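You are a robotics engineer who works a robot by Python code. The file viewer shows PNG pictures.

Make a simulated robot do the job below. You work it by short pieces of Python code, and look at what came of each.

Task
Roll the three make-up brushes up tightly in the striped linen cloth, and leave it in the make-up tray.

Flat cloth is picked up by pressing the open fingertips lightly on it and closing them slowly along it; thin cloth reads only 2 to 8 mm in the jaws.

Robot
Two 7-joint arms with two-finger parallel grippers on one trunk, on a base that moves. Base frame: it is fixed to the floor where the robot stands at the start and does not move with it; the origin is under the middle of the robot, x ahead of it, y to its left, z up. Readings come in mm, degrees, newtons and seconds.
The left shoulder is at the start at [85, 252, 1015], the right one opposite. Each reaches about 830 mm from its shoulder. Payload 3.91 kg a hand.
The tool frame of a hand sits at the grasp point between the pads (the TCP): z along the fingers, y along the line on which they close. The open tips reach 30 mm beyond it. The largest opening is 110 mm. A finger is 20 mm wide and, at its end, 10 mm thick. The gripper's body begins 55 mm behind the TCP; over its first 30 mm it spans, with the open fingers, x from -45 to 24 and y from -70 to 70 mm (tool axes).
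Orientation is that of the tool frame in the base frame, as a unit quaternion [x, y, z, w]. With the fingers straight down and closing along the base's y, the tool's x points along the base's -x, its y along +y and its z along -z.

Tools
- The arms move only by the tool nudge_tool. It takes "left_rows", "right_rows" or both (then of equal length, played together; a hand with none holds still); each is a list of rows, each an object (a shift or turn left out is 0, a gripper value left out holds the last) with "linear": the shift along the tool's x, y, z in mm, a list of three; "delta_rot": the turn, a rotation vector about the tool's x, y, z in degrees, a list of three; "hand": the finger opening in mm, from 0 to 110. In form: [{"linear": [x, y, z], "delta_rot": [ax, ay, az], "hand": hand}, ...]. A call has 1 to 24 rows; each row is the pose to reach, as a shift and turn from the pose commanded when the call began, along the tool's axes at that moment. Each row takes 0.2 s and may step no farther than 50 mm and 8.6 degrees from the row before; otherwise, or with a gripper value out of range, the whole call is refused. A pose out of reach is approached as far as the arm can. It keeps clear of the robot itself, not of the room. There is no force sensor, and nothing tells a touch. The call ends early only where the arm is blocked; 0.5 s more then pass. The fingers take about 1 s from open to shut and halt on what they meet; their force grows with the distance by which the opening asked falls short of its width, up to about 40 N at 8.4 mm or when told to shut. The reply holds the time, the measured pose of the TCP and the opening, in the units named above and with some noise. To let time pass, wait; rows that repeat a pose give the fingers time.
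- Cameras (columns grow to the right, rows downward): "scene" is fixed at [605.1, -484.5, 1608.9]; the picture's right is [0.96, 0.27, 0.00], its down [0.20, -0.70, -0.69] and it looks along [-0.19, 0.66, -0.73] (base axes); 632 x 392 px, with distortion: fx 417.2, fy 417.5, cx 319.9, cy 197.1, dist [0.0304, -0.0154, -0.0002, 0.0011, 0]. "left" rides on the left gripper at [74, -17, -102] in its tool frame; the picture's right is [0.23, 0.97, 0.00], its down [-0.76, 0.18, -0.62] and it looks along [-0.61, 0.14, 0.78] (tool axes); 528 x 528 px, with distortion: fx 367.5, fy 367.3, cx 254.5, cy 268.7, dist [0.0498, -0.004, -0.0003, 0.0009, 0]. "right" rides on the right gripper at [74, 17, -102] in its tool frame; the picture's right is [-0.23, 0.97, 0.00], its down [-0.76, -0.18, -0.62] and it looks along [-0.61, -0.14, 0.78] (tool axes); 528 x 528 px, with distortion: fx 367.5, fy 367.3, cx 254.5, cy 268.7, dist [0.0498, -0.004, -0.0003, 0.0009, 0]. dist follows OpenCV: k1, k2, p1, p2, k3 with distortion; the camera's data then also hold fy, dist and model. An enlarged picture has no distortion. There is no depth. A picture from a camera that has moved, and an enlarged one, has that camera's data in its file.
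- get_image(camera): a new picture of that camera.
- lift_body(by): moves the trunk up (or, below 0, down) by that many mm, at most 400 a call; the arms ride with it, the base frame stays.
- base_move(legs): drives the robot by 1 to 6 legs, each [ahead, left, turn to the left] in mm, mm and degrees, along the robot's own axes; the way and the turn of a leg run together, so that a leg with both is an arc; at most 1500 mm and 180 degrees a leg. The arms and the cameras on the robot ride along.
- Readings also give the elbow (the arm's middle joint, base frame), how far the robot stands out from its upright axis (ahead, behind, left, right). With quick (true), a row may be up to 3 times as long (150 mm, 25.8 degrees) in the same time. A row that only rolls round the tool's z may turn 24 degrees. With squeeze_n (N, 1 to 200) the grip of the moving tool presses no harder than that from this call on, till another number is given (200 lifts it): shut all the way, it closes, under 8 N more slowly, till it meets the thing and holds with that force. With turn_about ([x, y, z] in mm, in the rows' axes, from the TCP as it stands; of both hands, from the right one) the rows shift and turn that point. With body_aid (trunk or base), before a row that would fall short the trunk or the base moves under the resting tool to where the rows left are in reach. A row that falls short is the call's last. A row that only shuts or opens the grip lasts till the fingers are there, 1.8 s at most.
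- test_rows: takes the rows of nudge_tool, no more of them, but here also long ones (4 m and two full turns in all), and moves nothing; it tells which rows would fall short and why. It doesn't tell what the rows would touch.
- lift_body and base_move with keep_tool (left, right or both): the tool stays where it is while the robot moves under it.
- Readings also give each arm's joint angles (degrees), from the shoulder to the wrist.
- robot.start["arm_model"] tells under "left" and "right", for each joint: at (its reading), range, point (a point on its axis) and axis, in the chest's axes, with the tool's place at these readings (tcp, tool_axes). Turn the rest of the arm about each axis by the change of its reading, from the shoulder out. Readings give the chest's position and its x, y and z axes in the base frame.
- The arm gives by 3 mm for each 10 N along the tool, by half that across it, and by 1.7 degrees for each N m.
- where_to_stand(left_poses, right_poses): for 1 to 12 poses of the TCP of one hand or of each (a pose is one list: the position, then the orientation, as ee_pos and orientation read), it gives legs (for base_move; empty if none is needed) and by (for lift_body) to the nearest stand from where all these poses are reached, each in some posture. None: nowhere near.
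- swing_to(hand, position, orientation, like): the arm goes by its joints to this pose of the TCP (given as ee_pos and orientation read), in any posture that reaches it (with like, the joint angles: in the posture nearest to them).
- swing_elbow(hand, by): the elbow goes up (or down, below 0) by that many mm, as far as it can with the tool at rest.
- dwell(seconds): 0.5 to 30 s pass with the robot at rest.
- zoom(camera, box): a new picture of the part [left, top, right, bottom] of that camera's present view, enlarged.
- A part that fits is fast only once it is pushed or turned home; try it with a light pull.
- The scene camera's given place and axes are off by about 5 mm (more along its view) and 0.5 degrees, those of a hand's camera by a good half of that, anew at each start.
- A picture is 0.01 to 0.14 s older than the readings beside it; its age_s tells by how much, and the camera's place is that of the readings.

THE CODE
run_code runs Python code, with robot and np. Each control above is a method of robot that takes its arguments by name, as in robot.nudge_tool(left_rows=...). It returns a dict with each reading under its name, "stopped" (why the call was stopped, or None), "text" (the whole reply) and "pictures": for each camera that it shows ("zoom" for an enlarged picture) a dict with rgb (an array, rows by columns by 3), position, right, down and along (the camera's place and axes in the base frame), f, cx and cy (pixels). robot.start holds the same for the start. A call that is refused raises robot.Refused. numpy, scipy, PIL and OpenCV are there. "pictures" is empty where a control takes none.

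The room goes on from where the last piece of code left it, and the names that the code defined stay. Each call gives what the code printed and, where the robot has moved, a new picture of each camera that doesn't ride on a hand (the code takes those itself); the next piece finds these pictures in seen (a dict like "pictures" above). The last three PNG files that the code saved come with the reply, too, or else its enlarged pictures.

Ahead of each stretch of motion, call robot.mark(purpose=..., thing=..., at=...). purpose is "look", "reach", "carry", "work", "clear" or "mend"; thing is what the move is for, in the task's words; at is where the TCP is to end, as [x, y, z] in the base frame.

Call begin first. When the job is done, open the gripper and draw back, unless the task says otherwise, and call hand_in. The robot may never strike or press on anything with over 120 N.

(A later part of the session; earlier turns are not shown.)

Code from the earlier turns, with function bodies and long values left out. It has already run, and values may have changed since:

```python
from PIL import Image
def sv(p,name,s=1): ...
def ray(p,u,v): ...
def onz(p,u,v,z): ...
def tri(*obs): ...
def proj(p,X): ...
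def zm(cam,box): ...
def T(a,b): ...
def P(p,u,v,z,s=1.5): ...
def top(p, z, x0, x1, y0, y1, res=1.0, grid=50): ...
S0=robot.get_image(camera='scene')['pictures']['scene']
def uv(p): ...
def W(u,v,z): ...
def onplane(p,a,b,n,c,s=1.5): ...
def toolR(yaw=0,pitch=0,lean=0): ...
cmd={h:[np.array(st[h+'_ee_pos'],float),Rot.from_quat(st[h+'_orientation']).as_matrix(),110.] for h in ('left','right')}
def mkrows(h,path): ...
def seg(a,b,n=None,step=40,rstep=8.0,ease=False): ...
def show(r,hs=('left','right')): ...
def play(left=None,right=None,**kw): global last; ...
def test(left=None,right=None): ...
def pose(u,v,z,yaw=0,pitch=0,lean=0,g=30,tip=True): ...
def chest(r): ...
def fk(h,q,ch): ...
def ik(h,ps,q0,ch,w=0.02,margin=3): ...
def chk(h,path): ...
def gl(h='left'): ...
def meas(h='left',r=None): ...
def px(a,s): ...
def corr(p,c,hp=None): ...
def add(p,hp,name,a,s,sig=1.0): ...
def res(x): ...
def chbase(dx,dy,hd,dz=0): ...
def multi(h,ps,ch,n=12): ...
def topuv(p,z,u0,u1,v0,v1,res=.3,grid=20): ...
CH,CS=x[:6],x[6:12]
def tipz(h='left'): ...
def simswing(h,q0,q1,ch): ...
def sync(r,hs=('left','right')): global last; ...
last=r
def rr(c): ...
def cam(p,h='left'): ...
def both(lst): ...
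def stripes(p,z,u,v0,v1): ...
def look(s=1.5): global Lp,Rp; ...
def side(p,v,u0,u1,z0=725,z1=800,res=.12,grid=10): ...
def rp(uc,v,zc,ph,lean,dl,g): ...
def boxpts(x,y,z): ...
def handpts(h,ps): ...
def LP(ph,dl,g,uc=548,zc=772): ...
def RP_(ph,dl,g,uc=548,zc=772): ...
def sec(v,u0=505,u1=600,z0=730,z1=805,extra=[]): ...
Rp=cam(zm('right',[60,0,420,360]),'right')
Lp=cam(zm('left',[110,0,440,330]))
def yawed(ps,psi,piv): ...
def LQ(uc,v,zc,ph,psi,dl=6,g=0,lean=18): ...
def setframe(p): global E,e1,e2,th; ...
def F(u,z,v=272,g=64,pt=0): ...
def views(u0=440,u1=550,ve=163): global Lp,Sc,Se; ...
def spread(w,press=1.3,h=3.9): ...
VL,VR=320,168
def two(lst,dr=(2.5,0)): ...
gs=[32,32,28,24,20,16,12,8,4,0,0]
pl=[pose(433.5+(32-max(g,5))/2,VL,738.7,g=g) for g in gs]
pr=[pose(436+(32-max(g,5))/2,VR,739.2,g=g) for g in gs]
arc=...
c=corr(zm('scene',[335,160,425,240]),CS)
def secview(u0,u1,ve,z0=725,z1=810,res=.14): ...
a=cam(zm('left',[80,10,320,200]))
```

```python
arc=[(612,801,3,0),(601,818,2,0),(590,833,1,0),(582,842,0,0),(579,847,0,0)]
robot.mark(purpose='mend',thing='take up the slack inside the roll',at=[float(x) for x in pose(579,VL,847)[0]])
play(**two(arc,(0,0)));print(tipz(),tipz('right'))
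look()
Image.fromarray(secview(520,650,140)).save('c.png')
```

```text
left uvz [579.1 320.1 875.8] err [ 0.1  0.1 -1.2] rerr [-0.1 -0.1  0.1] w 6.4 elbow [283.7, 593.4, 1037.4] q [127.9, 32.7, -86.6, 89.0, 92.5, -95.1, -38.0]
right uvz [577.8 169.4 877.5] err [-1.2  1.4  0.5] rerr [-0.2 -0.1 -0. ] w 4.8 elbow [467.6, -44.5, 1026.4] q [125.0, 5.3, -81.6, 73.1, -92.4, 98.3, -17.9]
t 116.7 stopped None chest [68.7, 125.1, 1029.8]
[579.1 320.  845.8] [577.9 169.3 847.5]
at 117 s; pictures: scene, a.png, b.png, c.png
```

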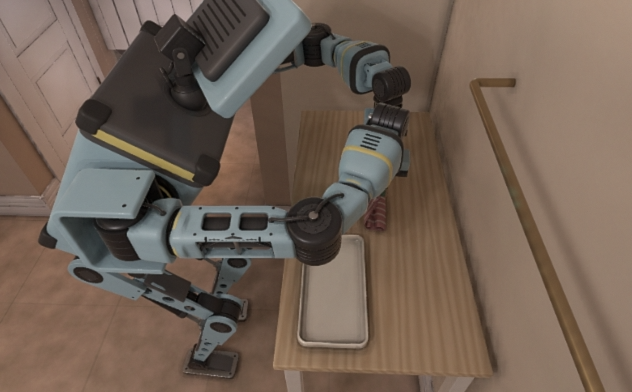

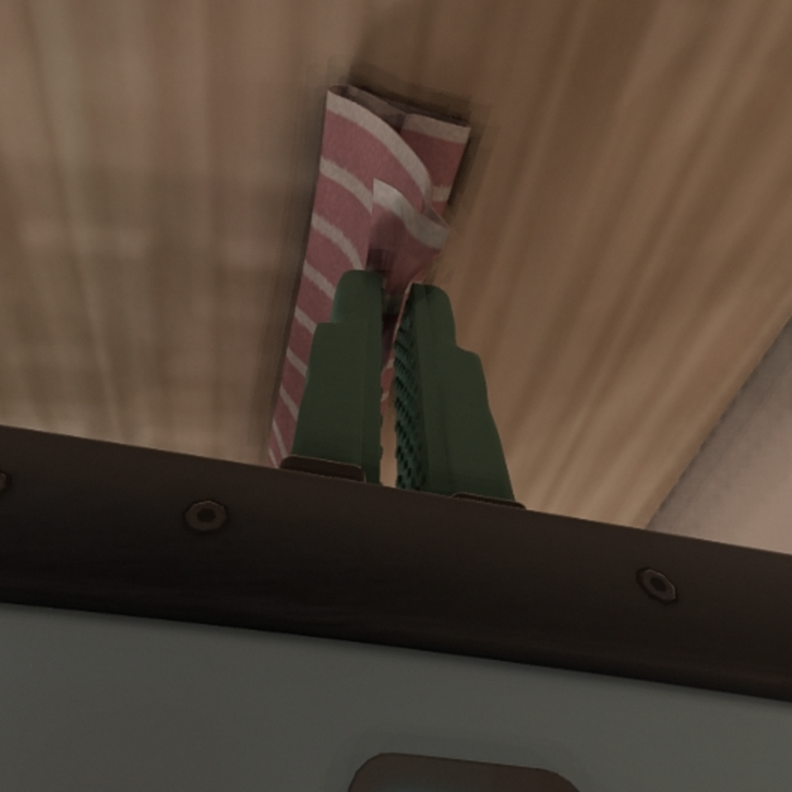

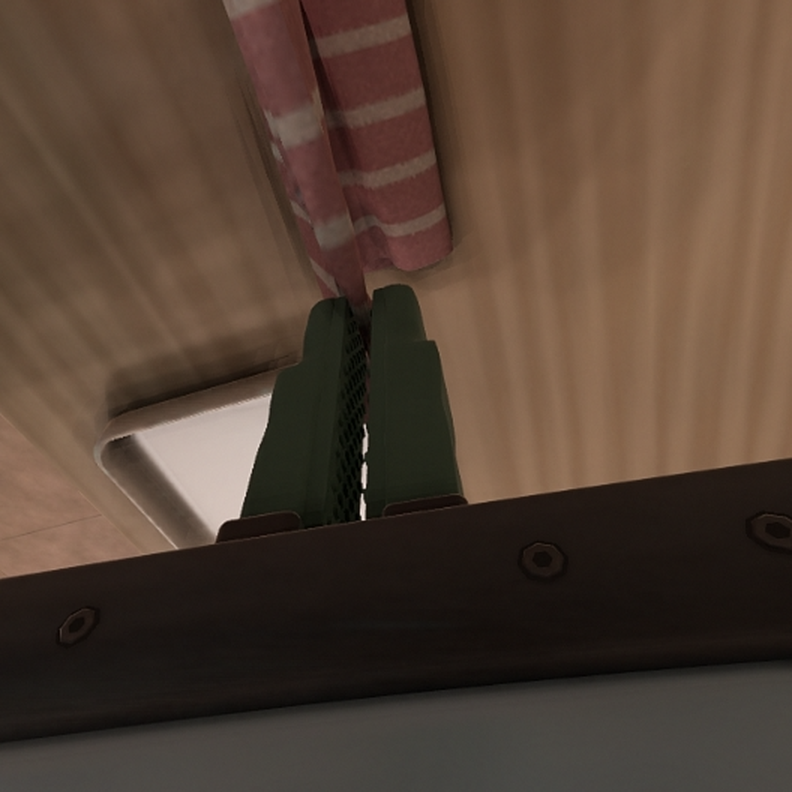

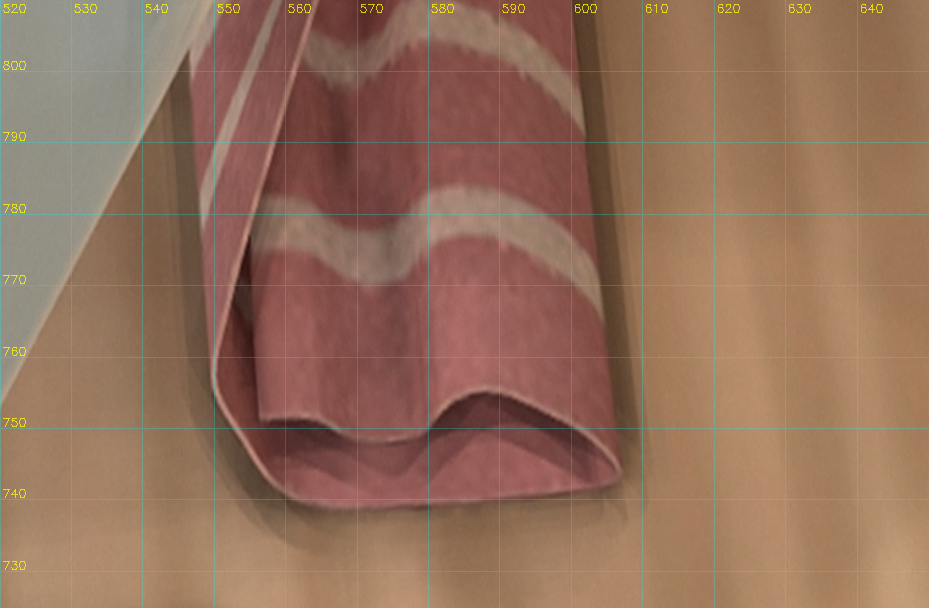

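```python
def tops(u0=520,u1=660):
    Image.fromarray(np.hstack([topuv(Lp,748,u0,u1,120,380,.3,10),topuv(Rp,748,u0,u1,120,380,.3,10)])).save('b.png')
look();tops();import shutil;shutil.copy('b.png','t0.png')
arc=[(583,852,0,0),(587,858,0,0)]
play(**two(arc,(0,0)));print(tipz(),tipz('right'))
look();tops();shutil.copy('t0.png','a.png')
Image.fromarray(secview(520,650,140)).save('c.png')
```

```text
left uvz [585.6 320.7 887.4] err [-1.4  0.7 -0.6] rerr [-0.1  0.1 -0. ] w 6.4 elbow [286.3, 587.2, 1041.3] q [128.7, 31.6, -86.0, 86.5, 93.0, -96.2, -39.3]
right uvz [587.1 168.7 889.1] err [0.1 0.7 1.1] rerr [-0.2 -0.1  0.1] w 4.8 elbow [464.1, -42.7, 1029.9] q [126.2, 4.4, -81.1, 70.2, -91.9, 99.1, -19.9]
t 117.5 stopped None chest [68.6, 125.1, 1029.8]
[585.6 320.7 857.4] [587.2 168.6 859.1]
at 118 s; pictures: scene, b.png, a.png, c.png
```

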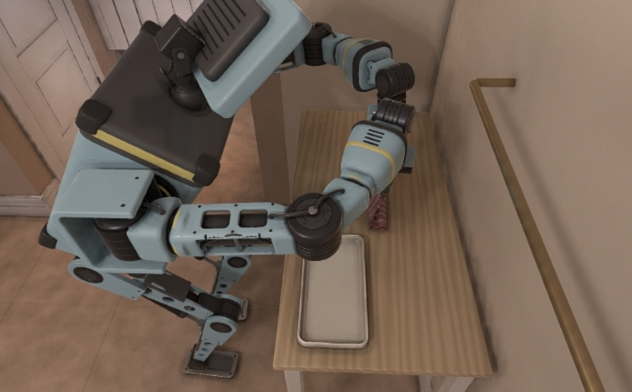

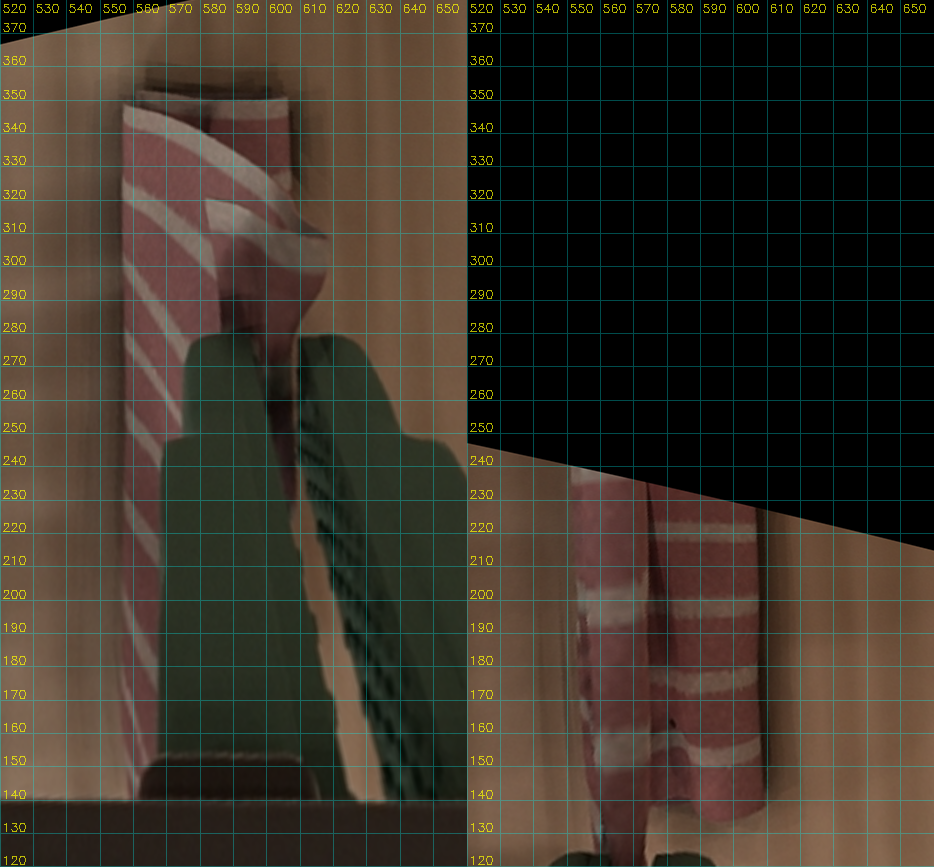

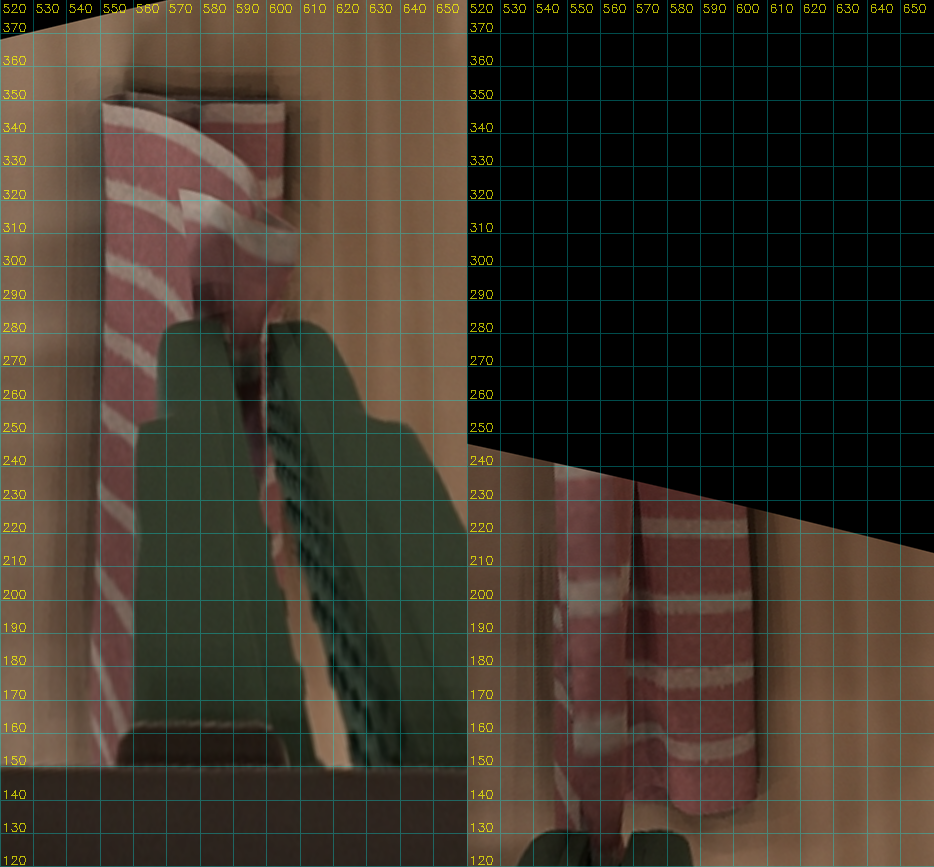

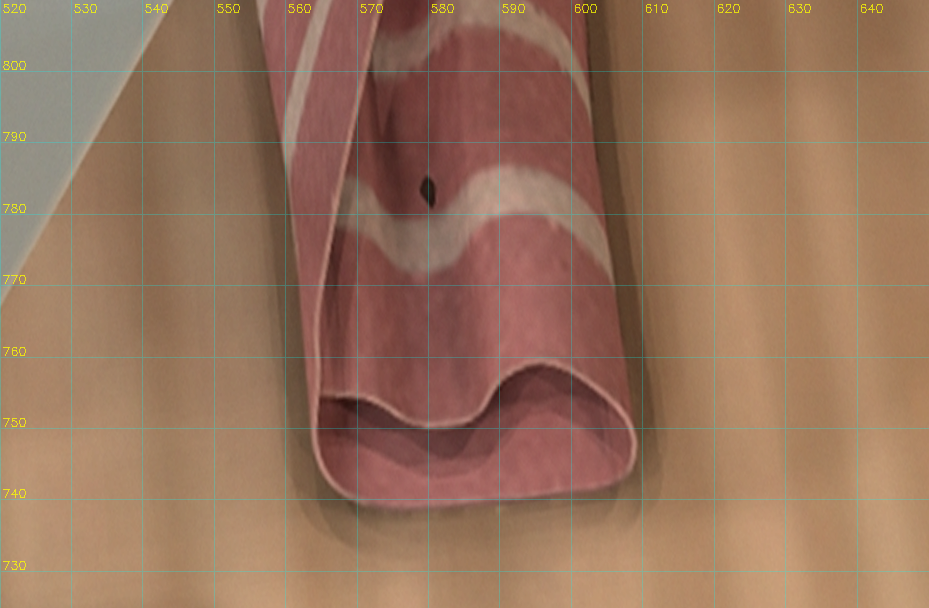

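```python
def two2(lst,dl=(0,0),dr=(0,0)):
    return dict(left=[pose(u+dl[0],VL,z+dl[1],0,pt,0,g) for u,z,pt,g in lst],right=[pose(u+dr[0],VR,z+dr[1],0,pt,0,g) for u,z,pt,g in lst])
arc=[(592,862,0,0),(606,859,0,0),(622,851,0,0),(638,839,0,0),(652,823,0,0),(663,805,0,0),(670,786,0,0),(673,768,0,0),(671,754,0,0),(669,747,0,0)]
test(**two2(arc+[(690,750,0,16),(695,790,0,16)],(2,0)))
robot.mark(purpose='work',thing='wrap the striped linen cloth over the brushes',at=[float(x) for x in pose(669,VL,747)[0]])
play(**two2(arc,(2,0)));print(tipz(),tipz('right'))
look();tops(540,690)
Image.fromarray(secview(540,690,140,res=.16)).save('c.png')
```

```text
right hand would fall short: row 11, 12 (row 11: the arm is stretched; short by 5.0 mm and 0.0 degrees; the last pose is in reach with the trunk moved by -100.0 mm; with body_aid the robot looks for a place from which the rows are in reach)
left uvz [669.2 321.3 777.8] err [-1.8  1.3  0.8] rerr [-0.1 -0.1  0.1] w 6.4 elbow [329.6, 527.7, 993.8] q [120.1, 19.1, -90.4, 58.1, 87.2, -85.9, -55.3]
right uvz [669.8 168.1 776.8] err [ 0.8  0.1 -0.2] rerr [-0.1 -0.2  0.1] w 4.8 elbow [441.0, 24.9, 983.2] q [118.6, -7.5, -86.2, 35.8, -97.6, 87.7, -42.3]
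t 120.1 stopped None chest [68.6, 125.1, 1027.5]
[669.2 321.2 747.8] [669.9 168.  746.8]
at 120 s; pictures: scene, a.png, b.png, c.png
```

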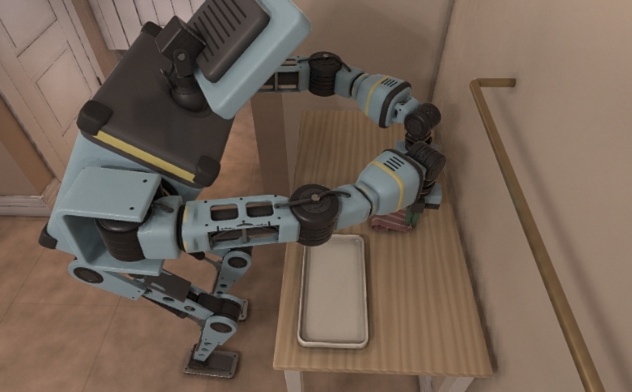

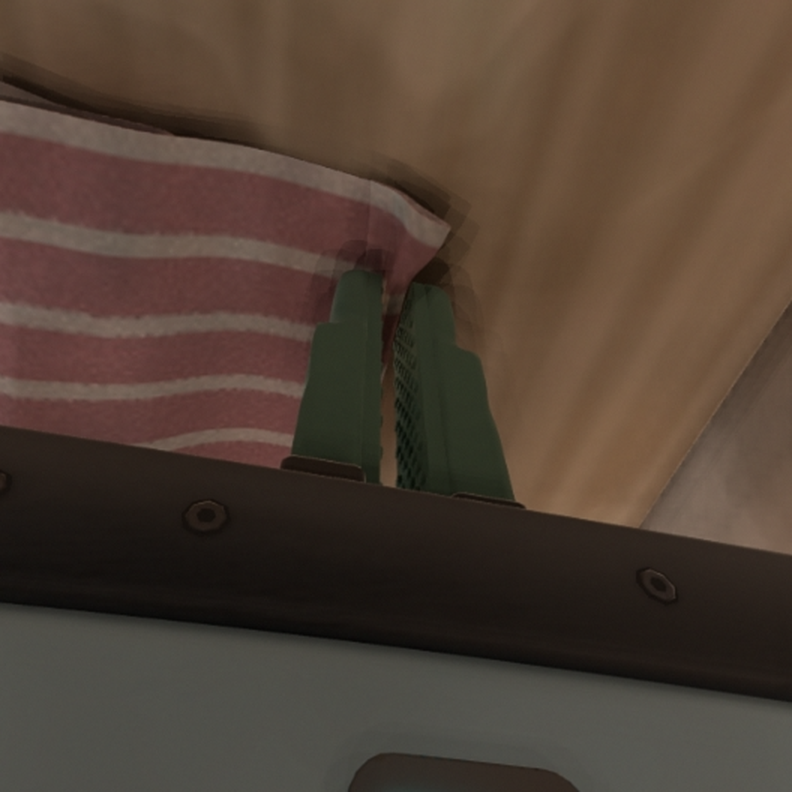

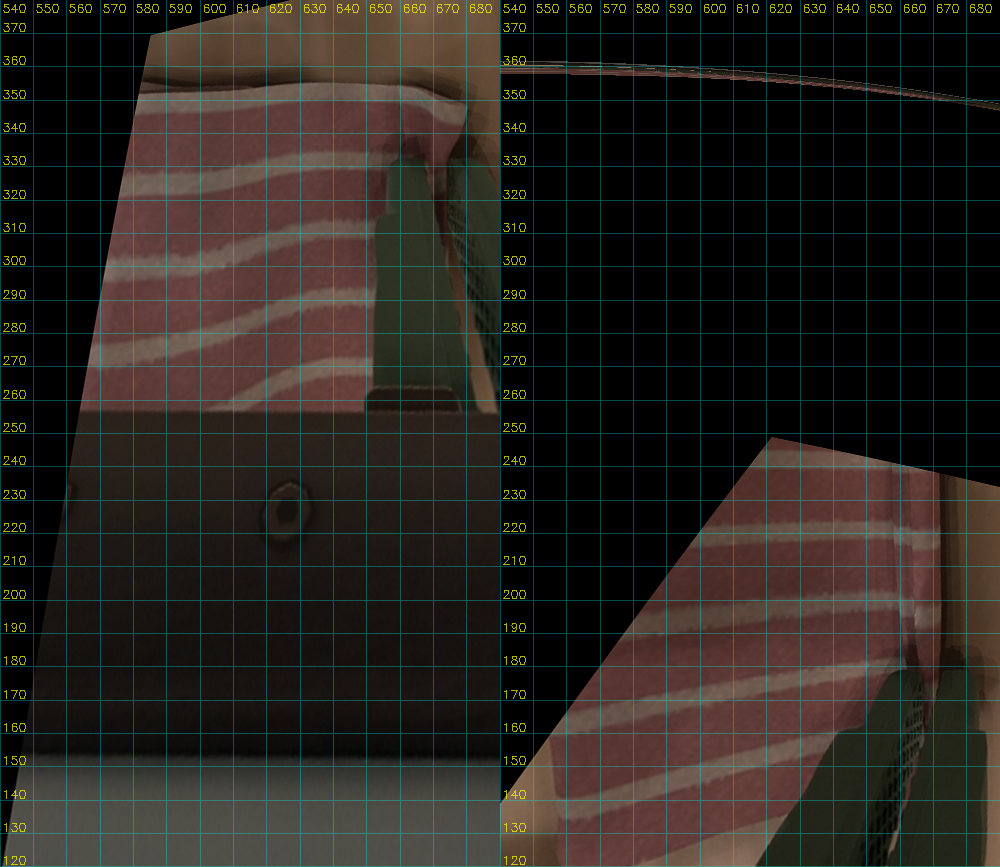

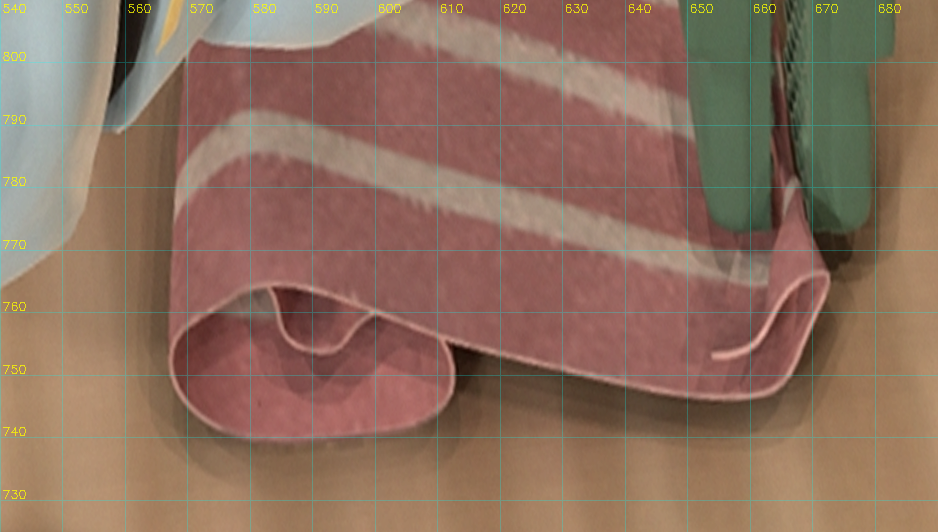

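```python
robot.mark(purpose='clear',thing='striped linen cloth (lay the tail down)',at=[float(x) for x in pose(690,VL,790)[0]])
arc=[(669,747,0,16),(677,747,-4,16),(686,748,-8,16),(694,753,-10,16),(694,770,-10,20),(685,792,-8,26)]
play(**two2(arc,(2,0)));print(tipz(),tipz('right'))
setframe(0);park=pose(405,-235,865,0,0,0,56);setframe(-5)
pr=seg(cmd['right'],park,n=16,ease=True)
tl=pose(600,262,815,0,4,0,60)
pl=seg(cmd['left'],tl,n=16,ease=True)
print(chk('right',pr),[round(handpts('left',a)[:,1].min()-handpts('right',b)[:,1].max()) for a,b in zip(pl,pr)])
robot.mark(purpose='reach',thing='roll of cloth and brushes',at=[float(x) for x in pose(590,248,742,0,8)[0]])
play(left=pl,right=pr);print(tipz())
def views(u0=520,u1=670,ve=140,a=480,b=720):
    global Lp,Sc
    Lp=cam(gl());sv(Lp,'a.png',1.8)
    Sc=corr(zm('scene',[320,155,430,240]),CS)
    Image.fromarray(np.hstack([topuv(Sc,748,a,b,110,400,.4,20),topuv(Lp,748,a,b,110,400,.4,20)])).save('b.png')
    Image.fromarray(secview(u0,u1,ve,res=.16)).save('c.png')
views(550,710)
```

```text
left uvz [681.8 322.8 818.9] err [-1.   2.8 -2.8] rerr [ 0.1 -0.4  0. ] w 25.6 elbow [320.9, 542.6, 1013.1] q [124.0, 22.2, -90.0, 65.0, 84.1, -83.0, -51.3]
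right uvz [680.1 168.  821.3] err [-0.8 -0.  -0.4] rerr [ 0.2  0.  -0.1] w 26.2 elbow [452.3, 3.5, 1006.1] q [122.7, -2.9, -86.6, 46.8, -100.4, 86.2, -35.7]
t 122.0 stopped None chest [68.6, 125.1, 1027.5]
[686.2 322.8 789.2] [684.2 168.1 791.6]
(16, [np.float64(42.3195697550041), np.float64(0.8796284238268268)]) [20, 30, 45, 65, 88, 114, 142, 170, 199, 226, 252, 276, 295, 310, 320, 323]
left uvz [601.3 264.9 844.1] err [-0.8  2.9 -0.8] rerr [-0.2  0.1  0.1] w 59.2 elbow [323.6, 534.0, 1024.0] q [126.3, 21.0, -89.4, 76.0, 94.2, -94.0, -39.2]
right uvz [ 424.7 -199.4  895.7] err [ 0.7 -0.6  0.7] rerr [ 0.1 -0.1  0. ] w 56.0 elbow [308.5, -402.8, 1026.0] q [125.3, 77.2, -76.3, 132.1, -80.4, 100.3, -34.8]
t 125.6 stopped None chest [68.6, 125.1, 1027.8]
[599.2 264.8 814.2]
at 126 s; pictures: scene, a.png, b.png, c.png
```

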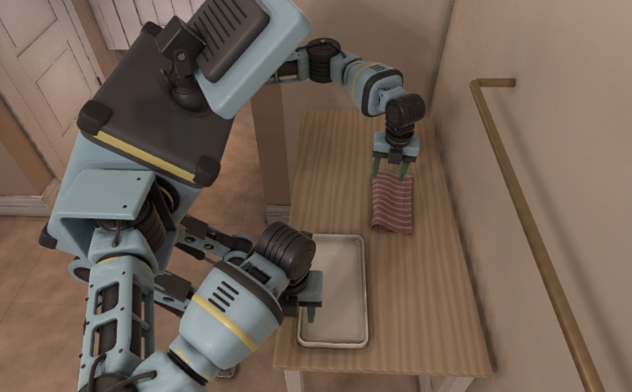

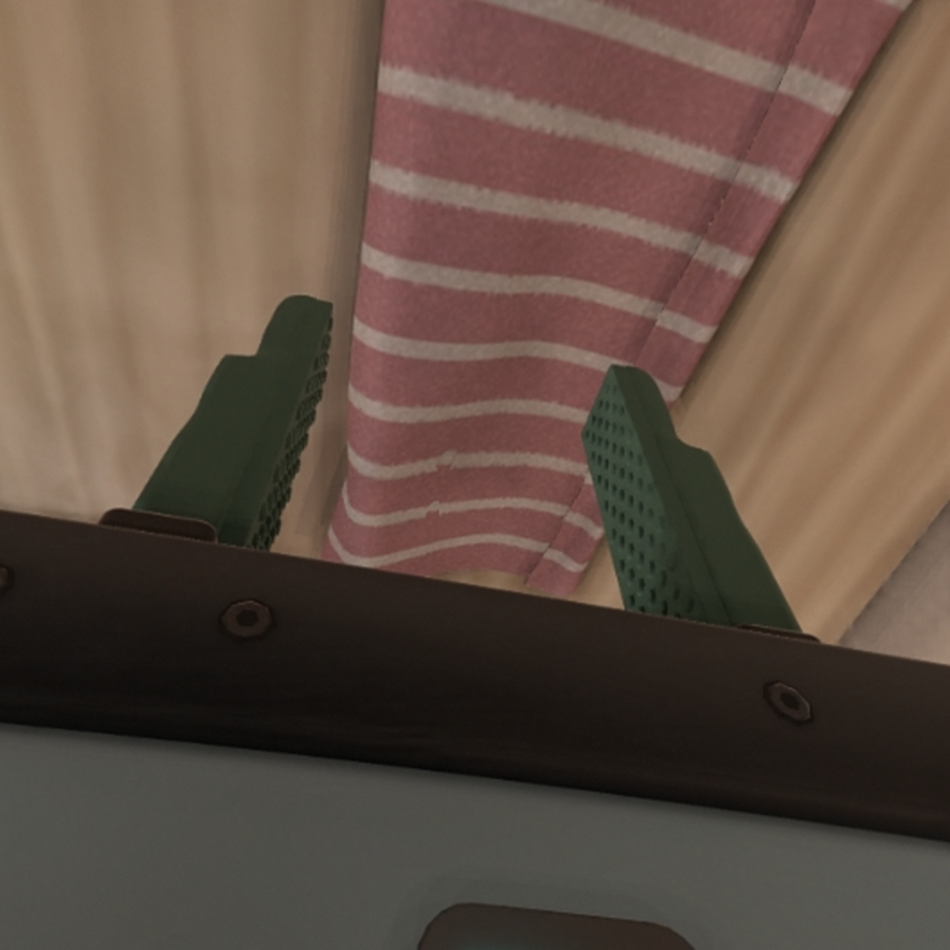

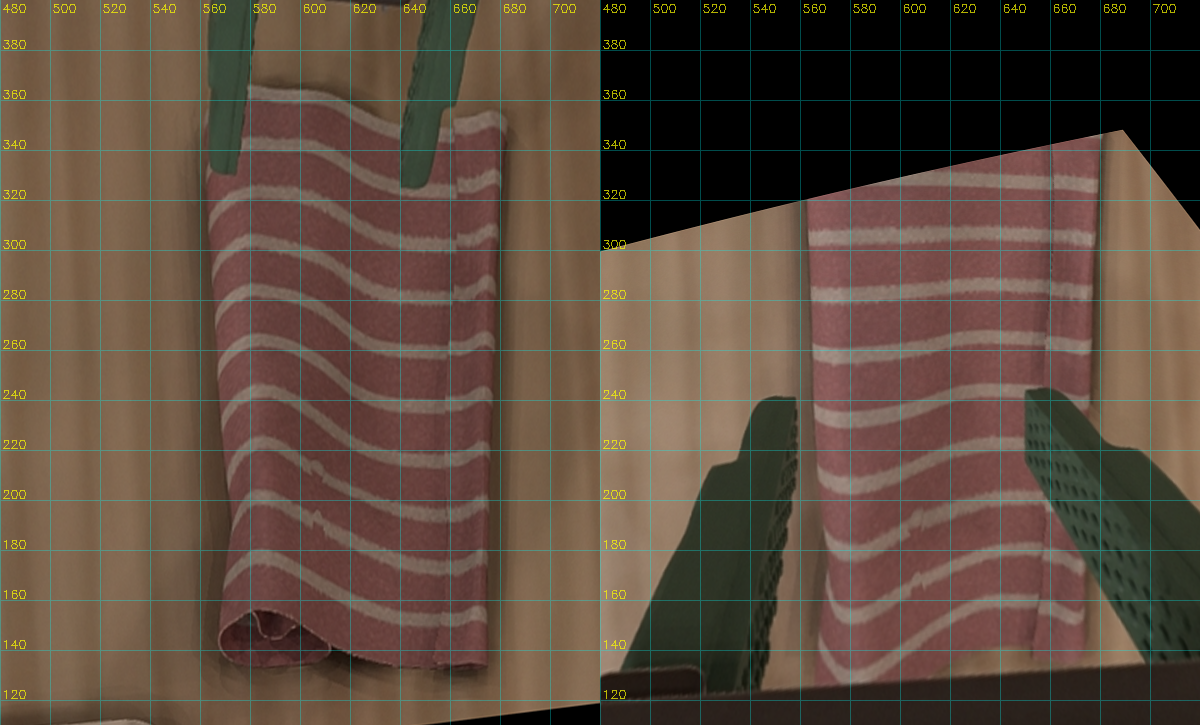

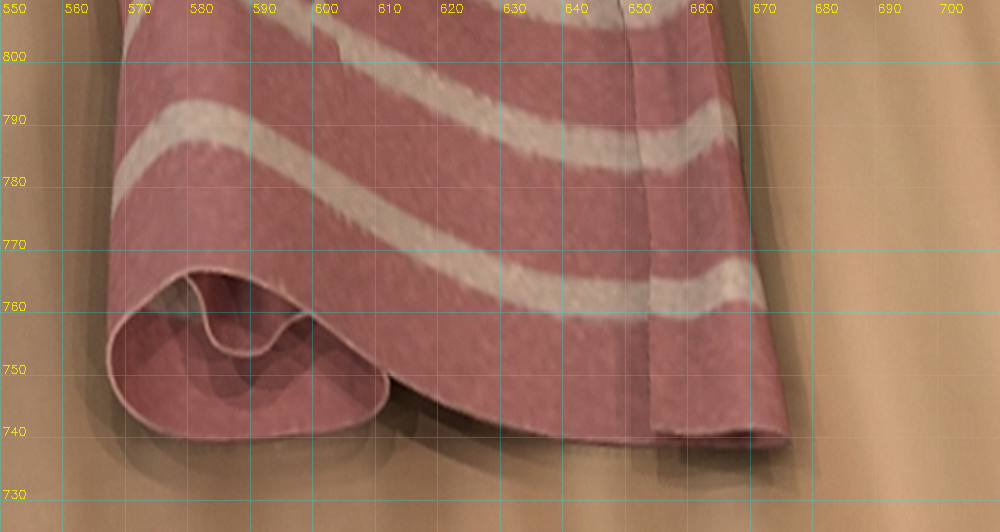

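```python
vc=246
pl=[pose(594,vc+6,792,0,3,0,60),pose(591,vc+1,770,0,2,0,60),pose(591,vc,752,0,2,0,60),pose(591,vc,743.5,0,2,0,60),pose(591,vc,742.5,0,2,0,54),pose(590,vc,742.5,0,2,0,48)]
play(left=pl,squeeze_n=5);print(tipz())
robot.mark(purpose='work',thing='wrap the tail of the striped linen cloth under the roll',at=[float(x) for x in pose(560,vc,835)[0]])
g=pose(589,vc,742.5,0,2,0,0)
r=play(left=[g,g,g]);print(tipz())
A=cam(gl())
w=r['left_gripper_width']
if 12<w<50:
    pl=[pose(589,vc,748,0,2,0,0),pose(589,vc,762,0,2,0,0),pose(586,vc,782,0,1,0,0),pose(580,vc,803,0,0,0,0),pose(572,vc,822,0,0,0,0),pose(566,vc,834,0,0,0,0)]
    play(left=pl);print(tipz())
Lp=cam(gl());Sc=corr(zm('scene',[335,140,425,235]),CS)
sv(A,'a.png',1.5);sv(Lp,'b.png',1.5);sv(Sc,'c.png',2)
```

```text
left uvz [590.6 248.1 771.9] err [-0.4  2.1 -0.6] rerr [-0.1 -0.1  0.1] w 45.8 elbow [325.1, 533.2, 985.2] q [119.5, 20.7, -91.5, 79.8, 87.3, -87.0, -35.2]
t 127.8 stopped None chest [68.4, 125.0, 1027.8]
[589.6 248.1 741.9]
left uvz [589.6 247.4 772.6] err [-0.5  1.4  0.1] rerr [-0.1 -0.1  0.1] w 36.9 elbow [324.4, 535.5, 987.8] q [119.5, 20.9, -91.4, 80.2, 87.2, -87.0, -35.0]
t 128.8 stopped None chest [68.4, 125.1, 1027.8]
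[588.6 247.3 742.6]
left uvz [564.2 249.1 863.1] err [-1.8  3.1 -0.9] rerr [ 0.1 -0.4  0.3] w 19.1 elbow [311.0, 553.8, 1036.5] q [128.4, 24.6, -88.6, 90.1, 92.9, -92.9, -28.8]
t 130.6 stopped None chest [69.1, 125.6, 1026.8]
[564.4 249.1 833.1]
at 131 s; pictures: scene, a.png, b.png, c.png
```

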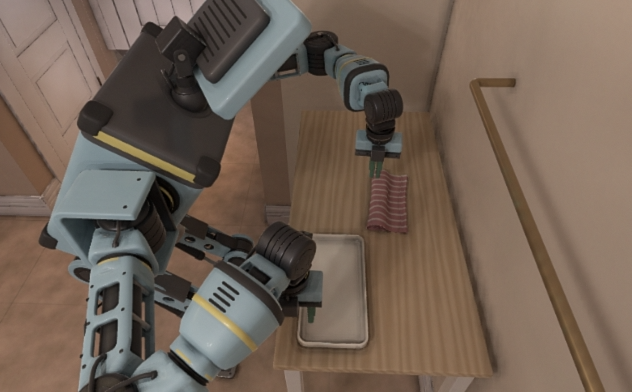

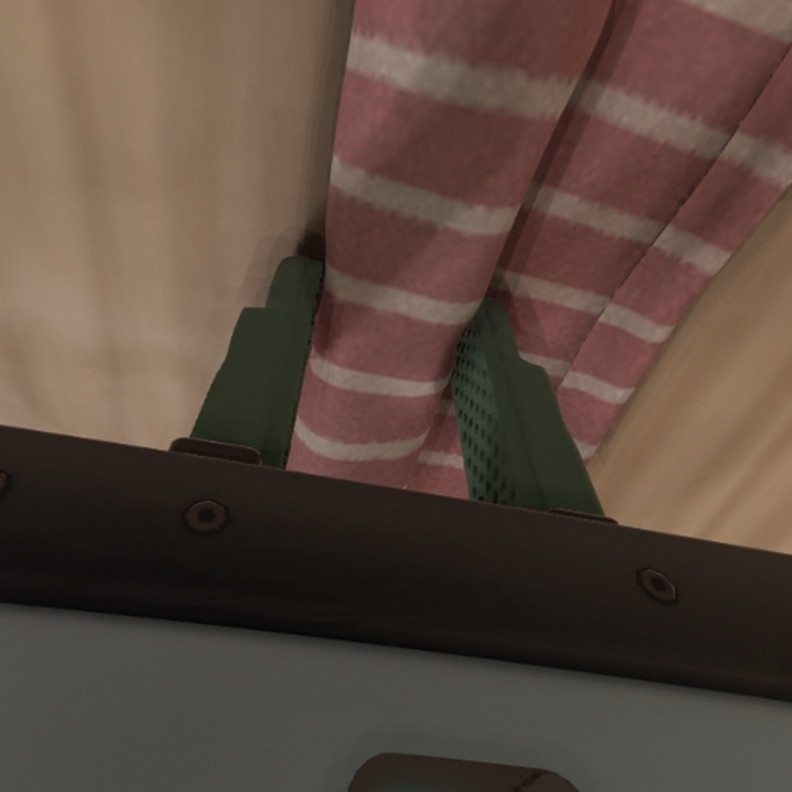

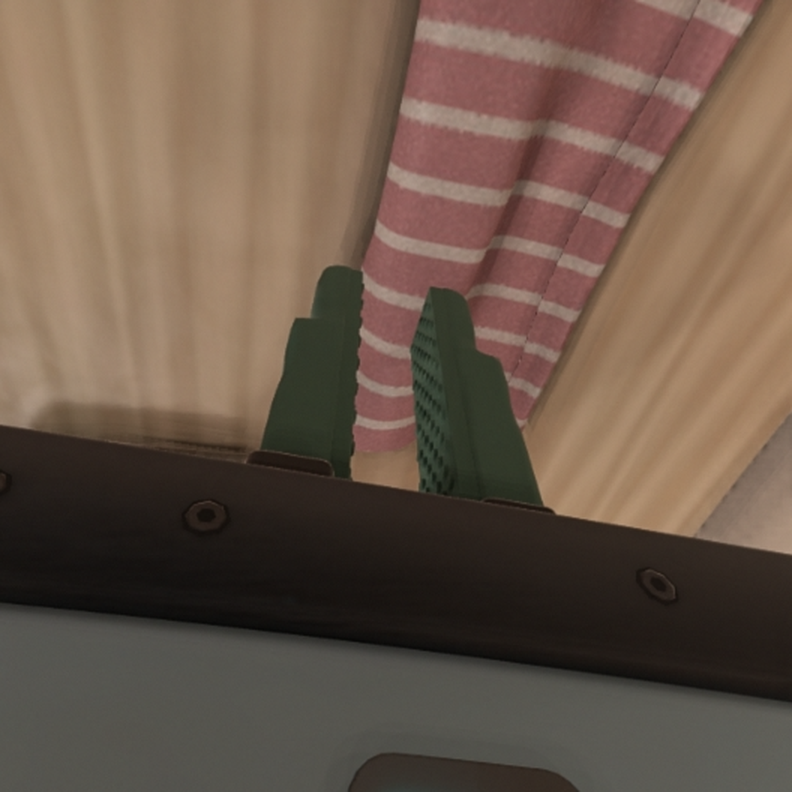

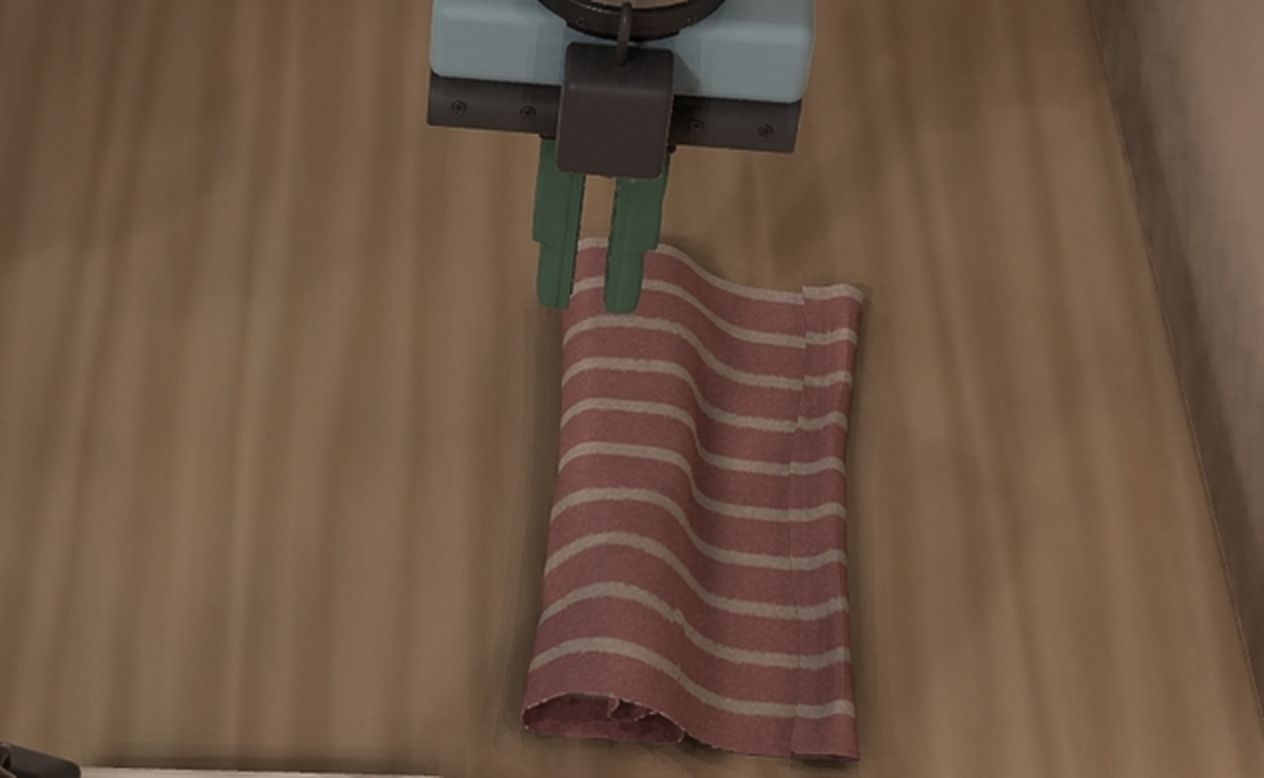

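```python
views(550,710,139)
a=cam(zm('left',[300,0,528,230]));sv(a,'a.png',1.8)
```

```text
at 131 s; pictures: b.png, c.png, a.png
```

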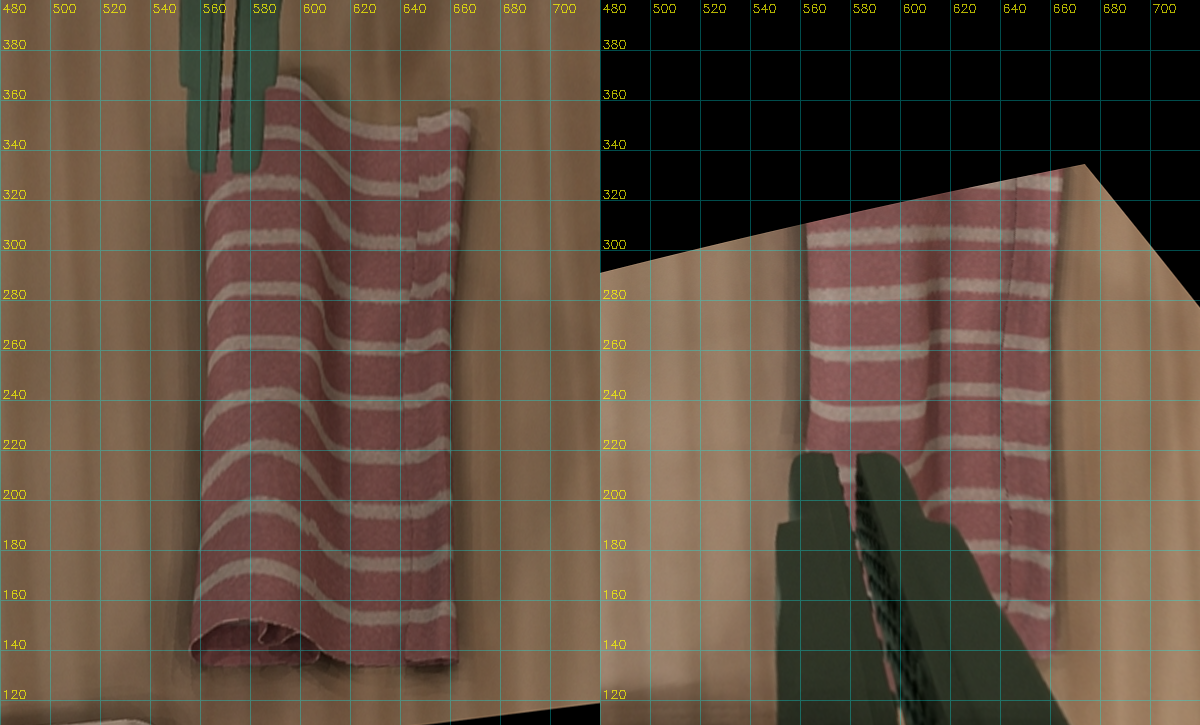

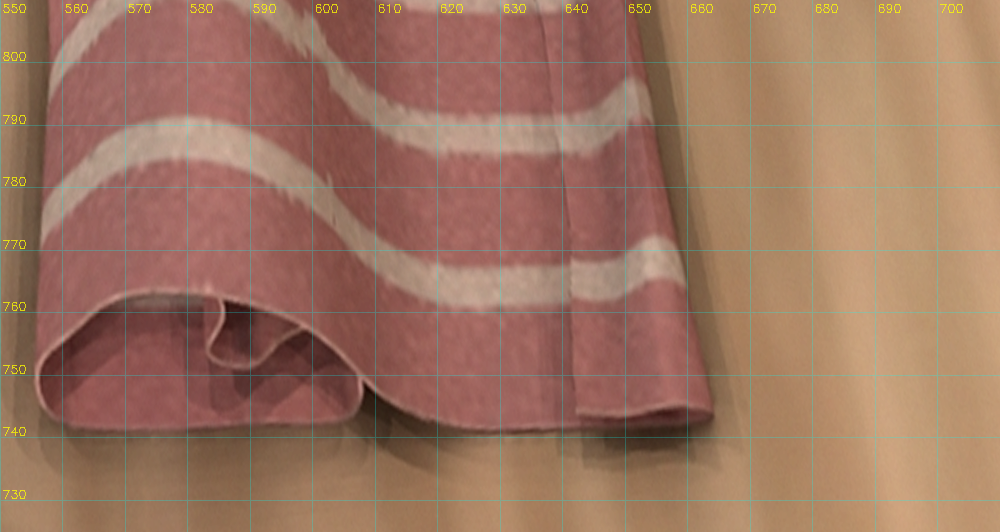

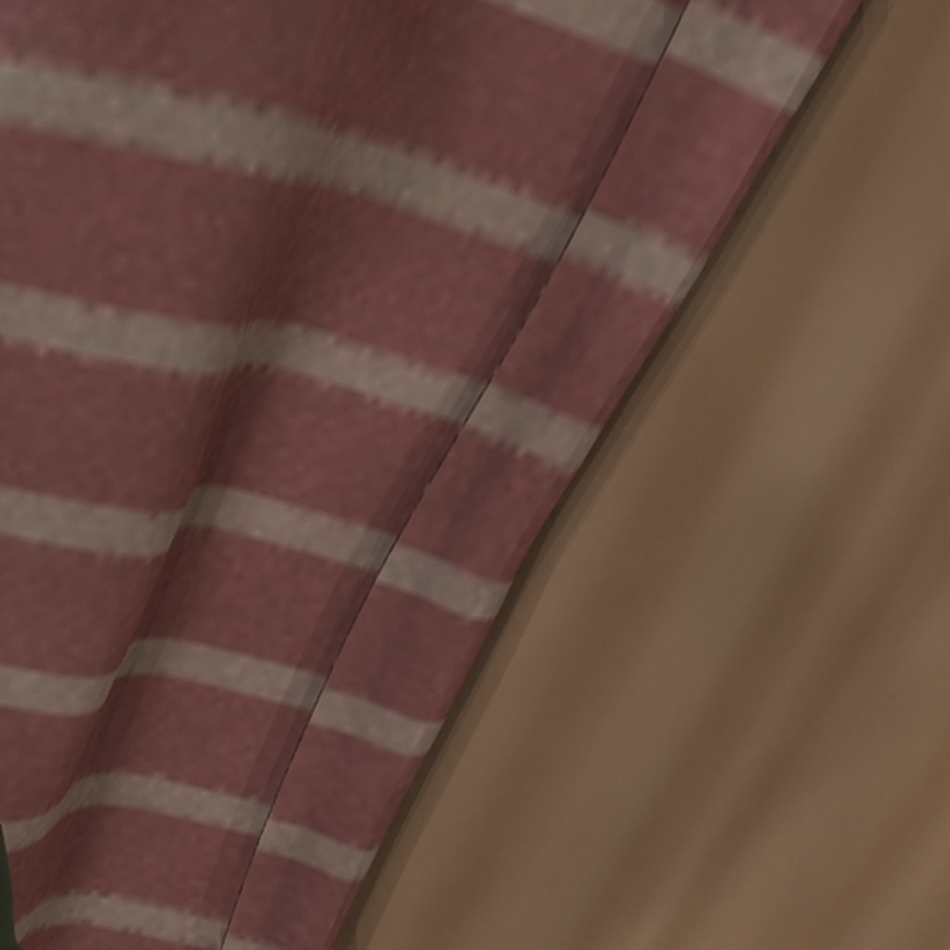

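```python
views(520,700,140,500,720)
print(tipz('left'), last['left_gripper'] if 'left_gripper' in last else [k for k in last.keys()])
```

```text
[564.4 249.1 833.1] ['stopped', 'text', 't', 'left_ee_pos', 'left_orientation', 'left_gripper_width', 'left_joint angles', 'left_elbow', 'right_ee_pos', 'right_orientation', 'right_gripper_width', 'right_joint angles', 'right_elbow', "left joints allow a turn about the tool's z of", 'trunk travel left (down, up)', 'robot x, y, heading', 'stands out', 'chest position', 'chest axes', 'pictures']
at 131 s; pictures: a.png, b.png, c.png
```

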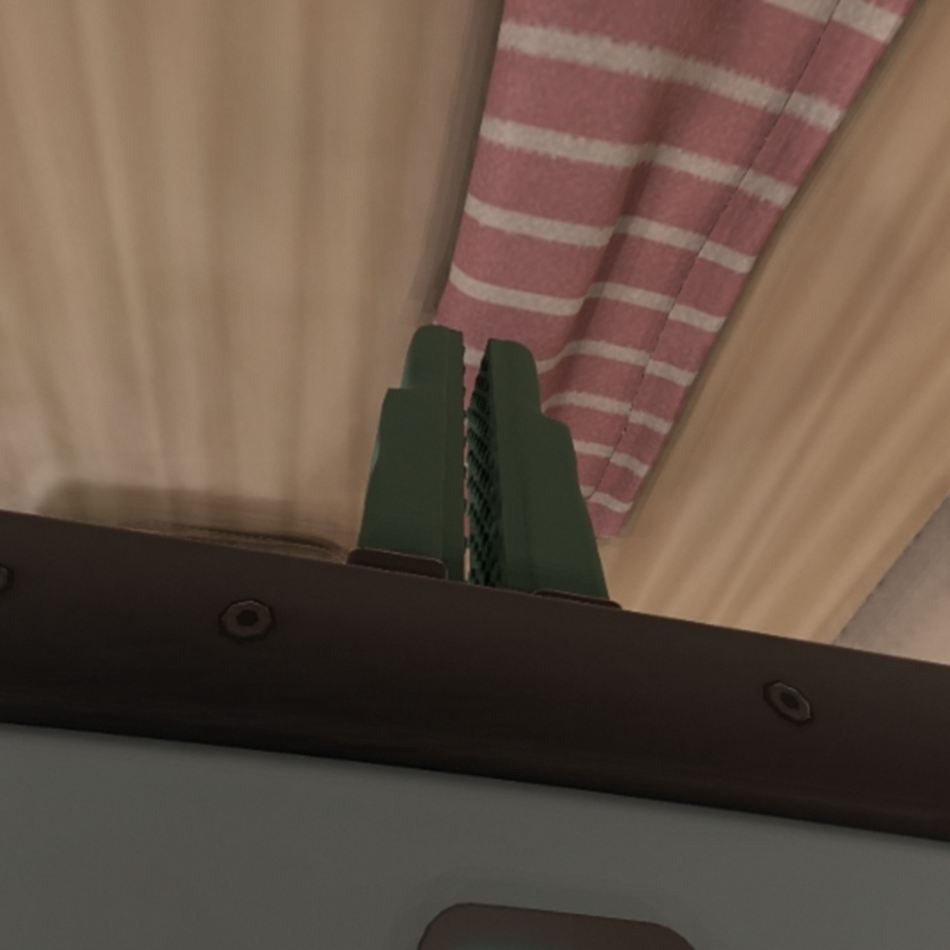

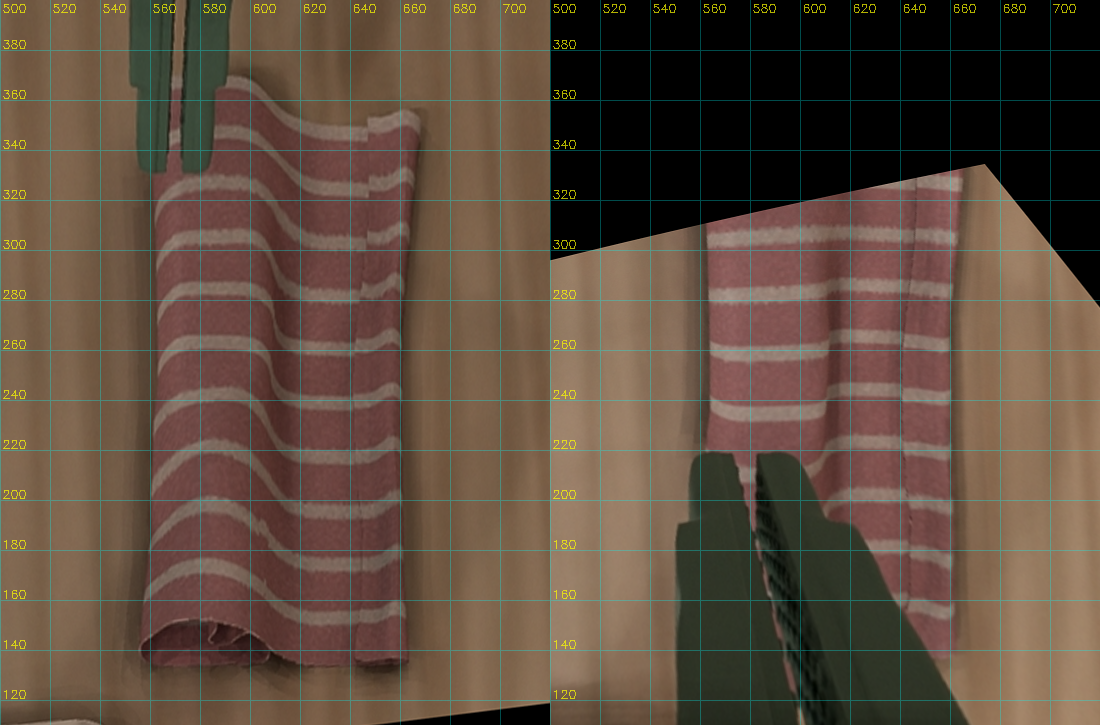

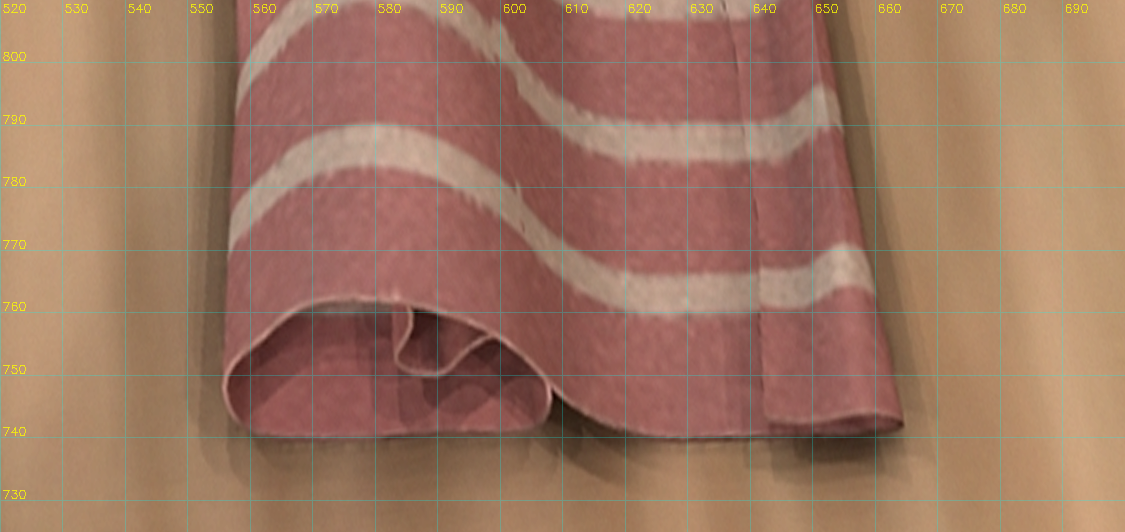

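```python
setframe(-5)
a=pose(586,245.5,778,0,0,0,60); b=pose(586,245.5,748,0,0,0,60)
robot.mark(purpose="reach",thing="the rolled cloth with the brushes",at=list(map(float,pose(586,245.5,742)[0])))
c0=list(cmd['left']); c0[2]=30
path=seg(c0,a,3)+seg(a,b,2)
for p in path: p[2]=60
print(chk('left',path))
play(left=path,squeeze_n=15)
print(tipz('left'))
views(520,700,140,500,720)
```

```text
(5, [np.float64(19.82212568486714), 0])
left uvz [586.3 247.1 777.7] err [ 0.3  1.6 -0.3] rerr [0.1 0.1 0.3] w 59.7 elbow [318.5, 540.1, 994.7] q [120.4, 21.9, -92.4, 83.2, 86.5, -85.7, -32.8]
t 132.9 stopped None chest [69.3, 124.8, 1031.0]
[586.3 247.1 747.7]
at 133 s; pictures: scene, a.png, b.png, c.png
```

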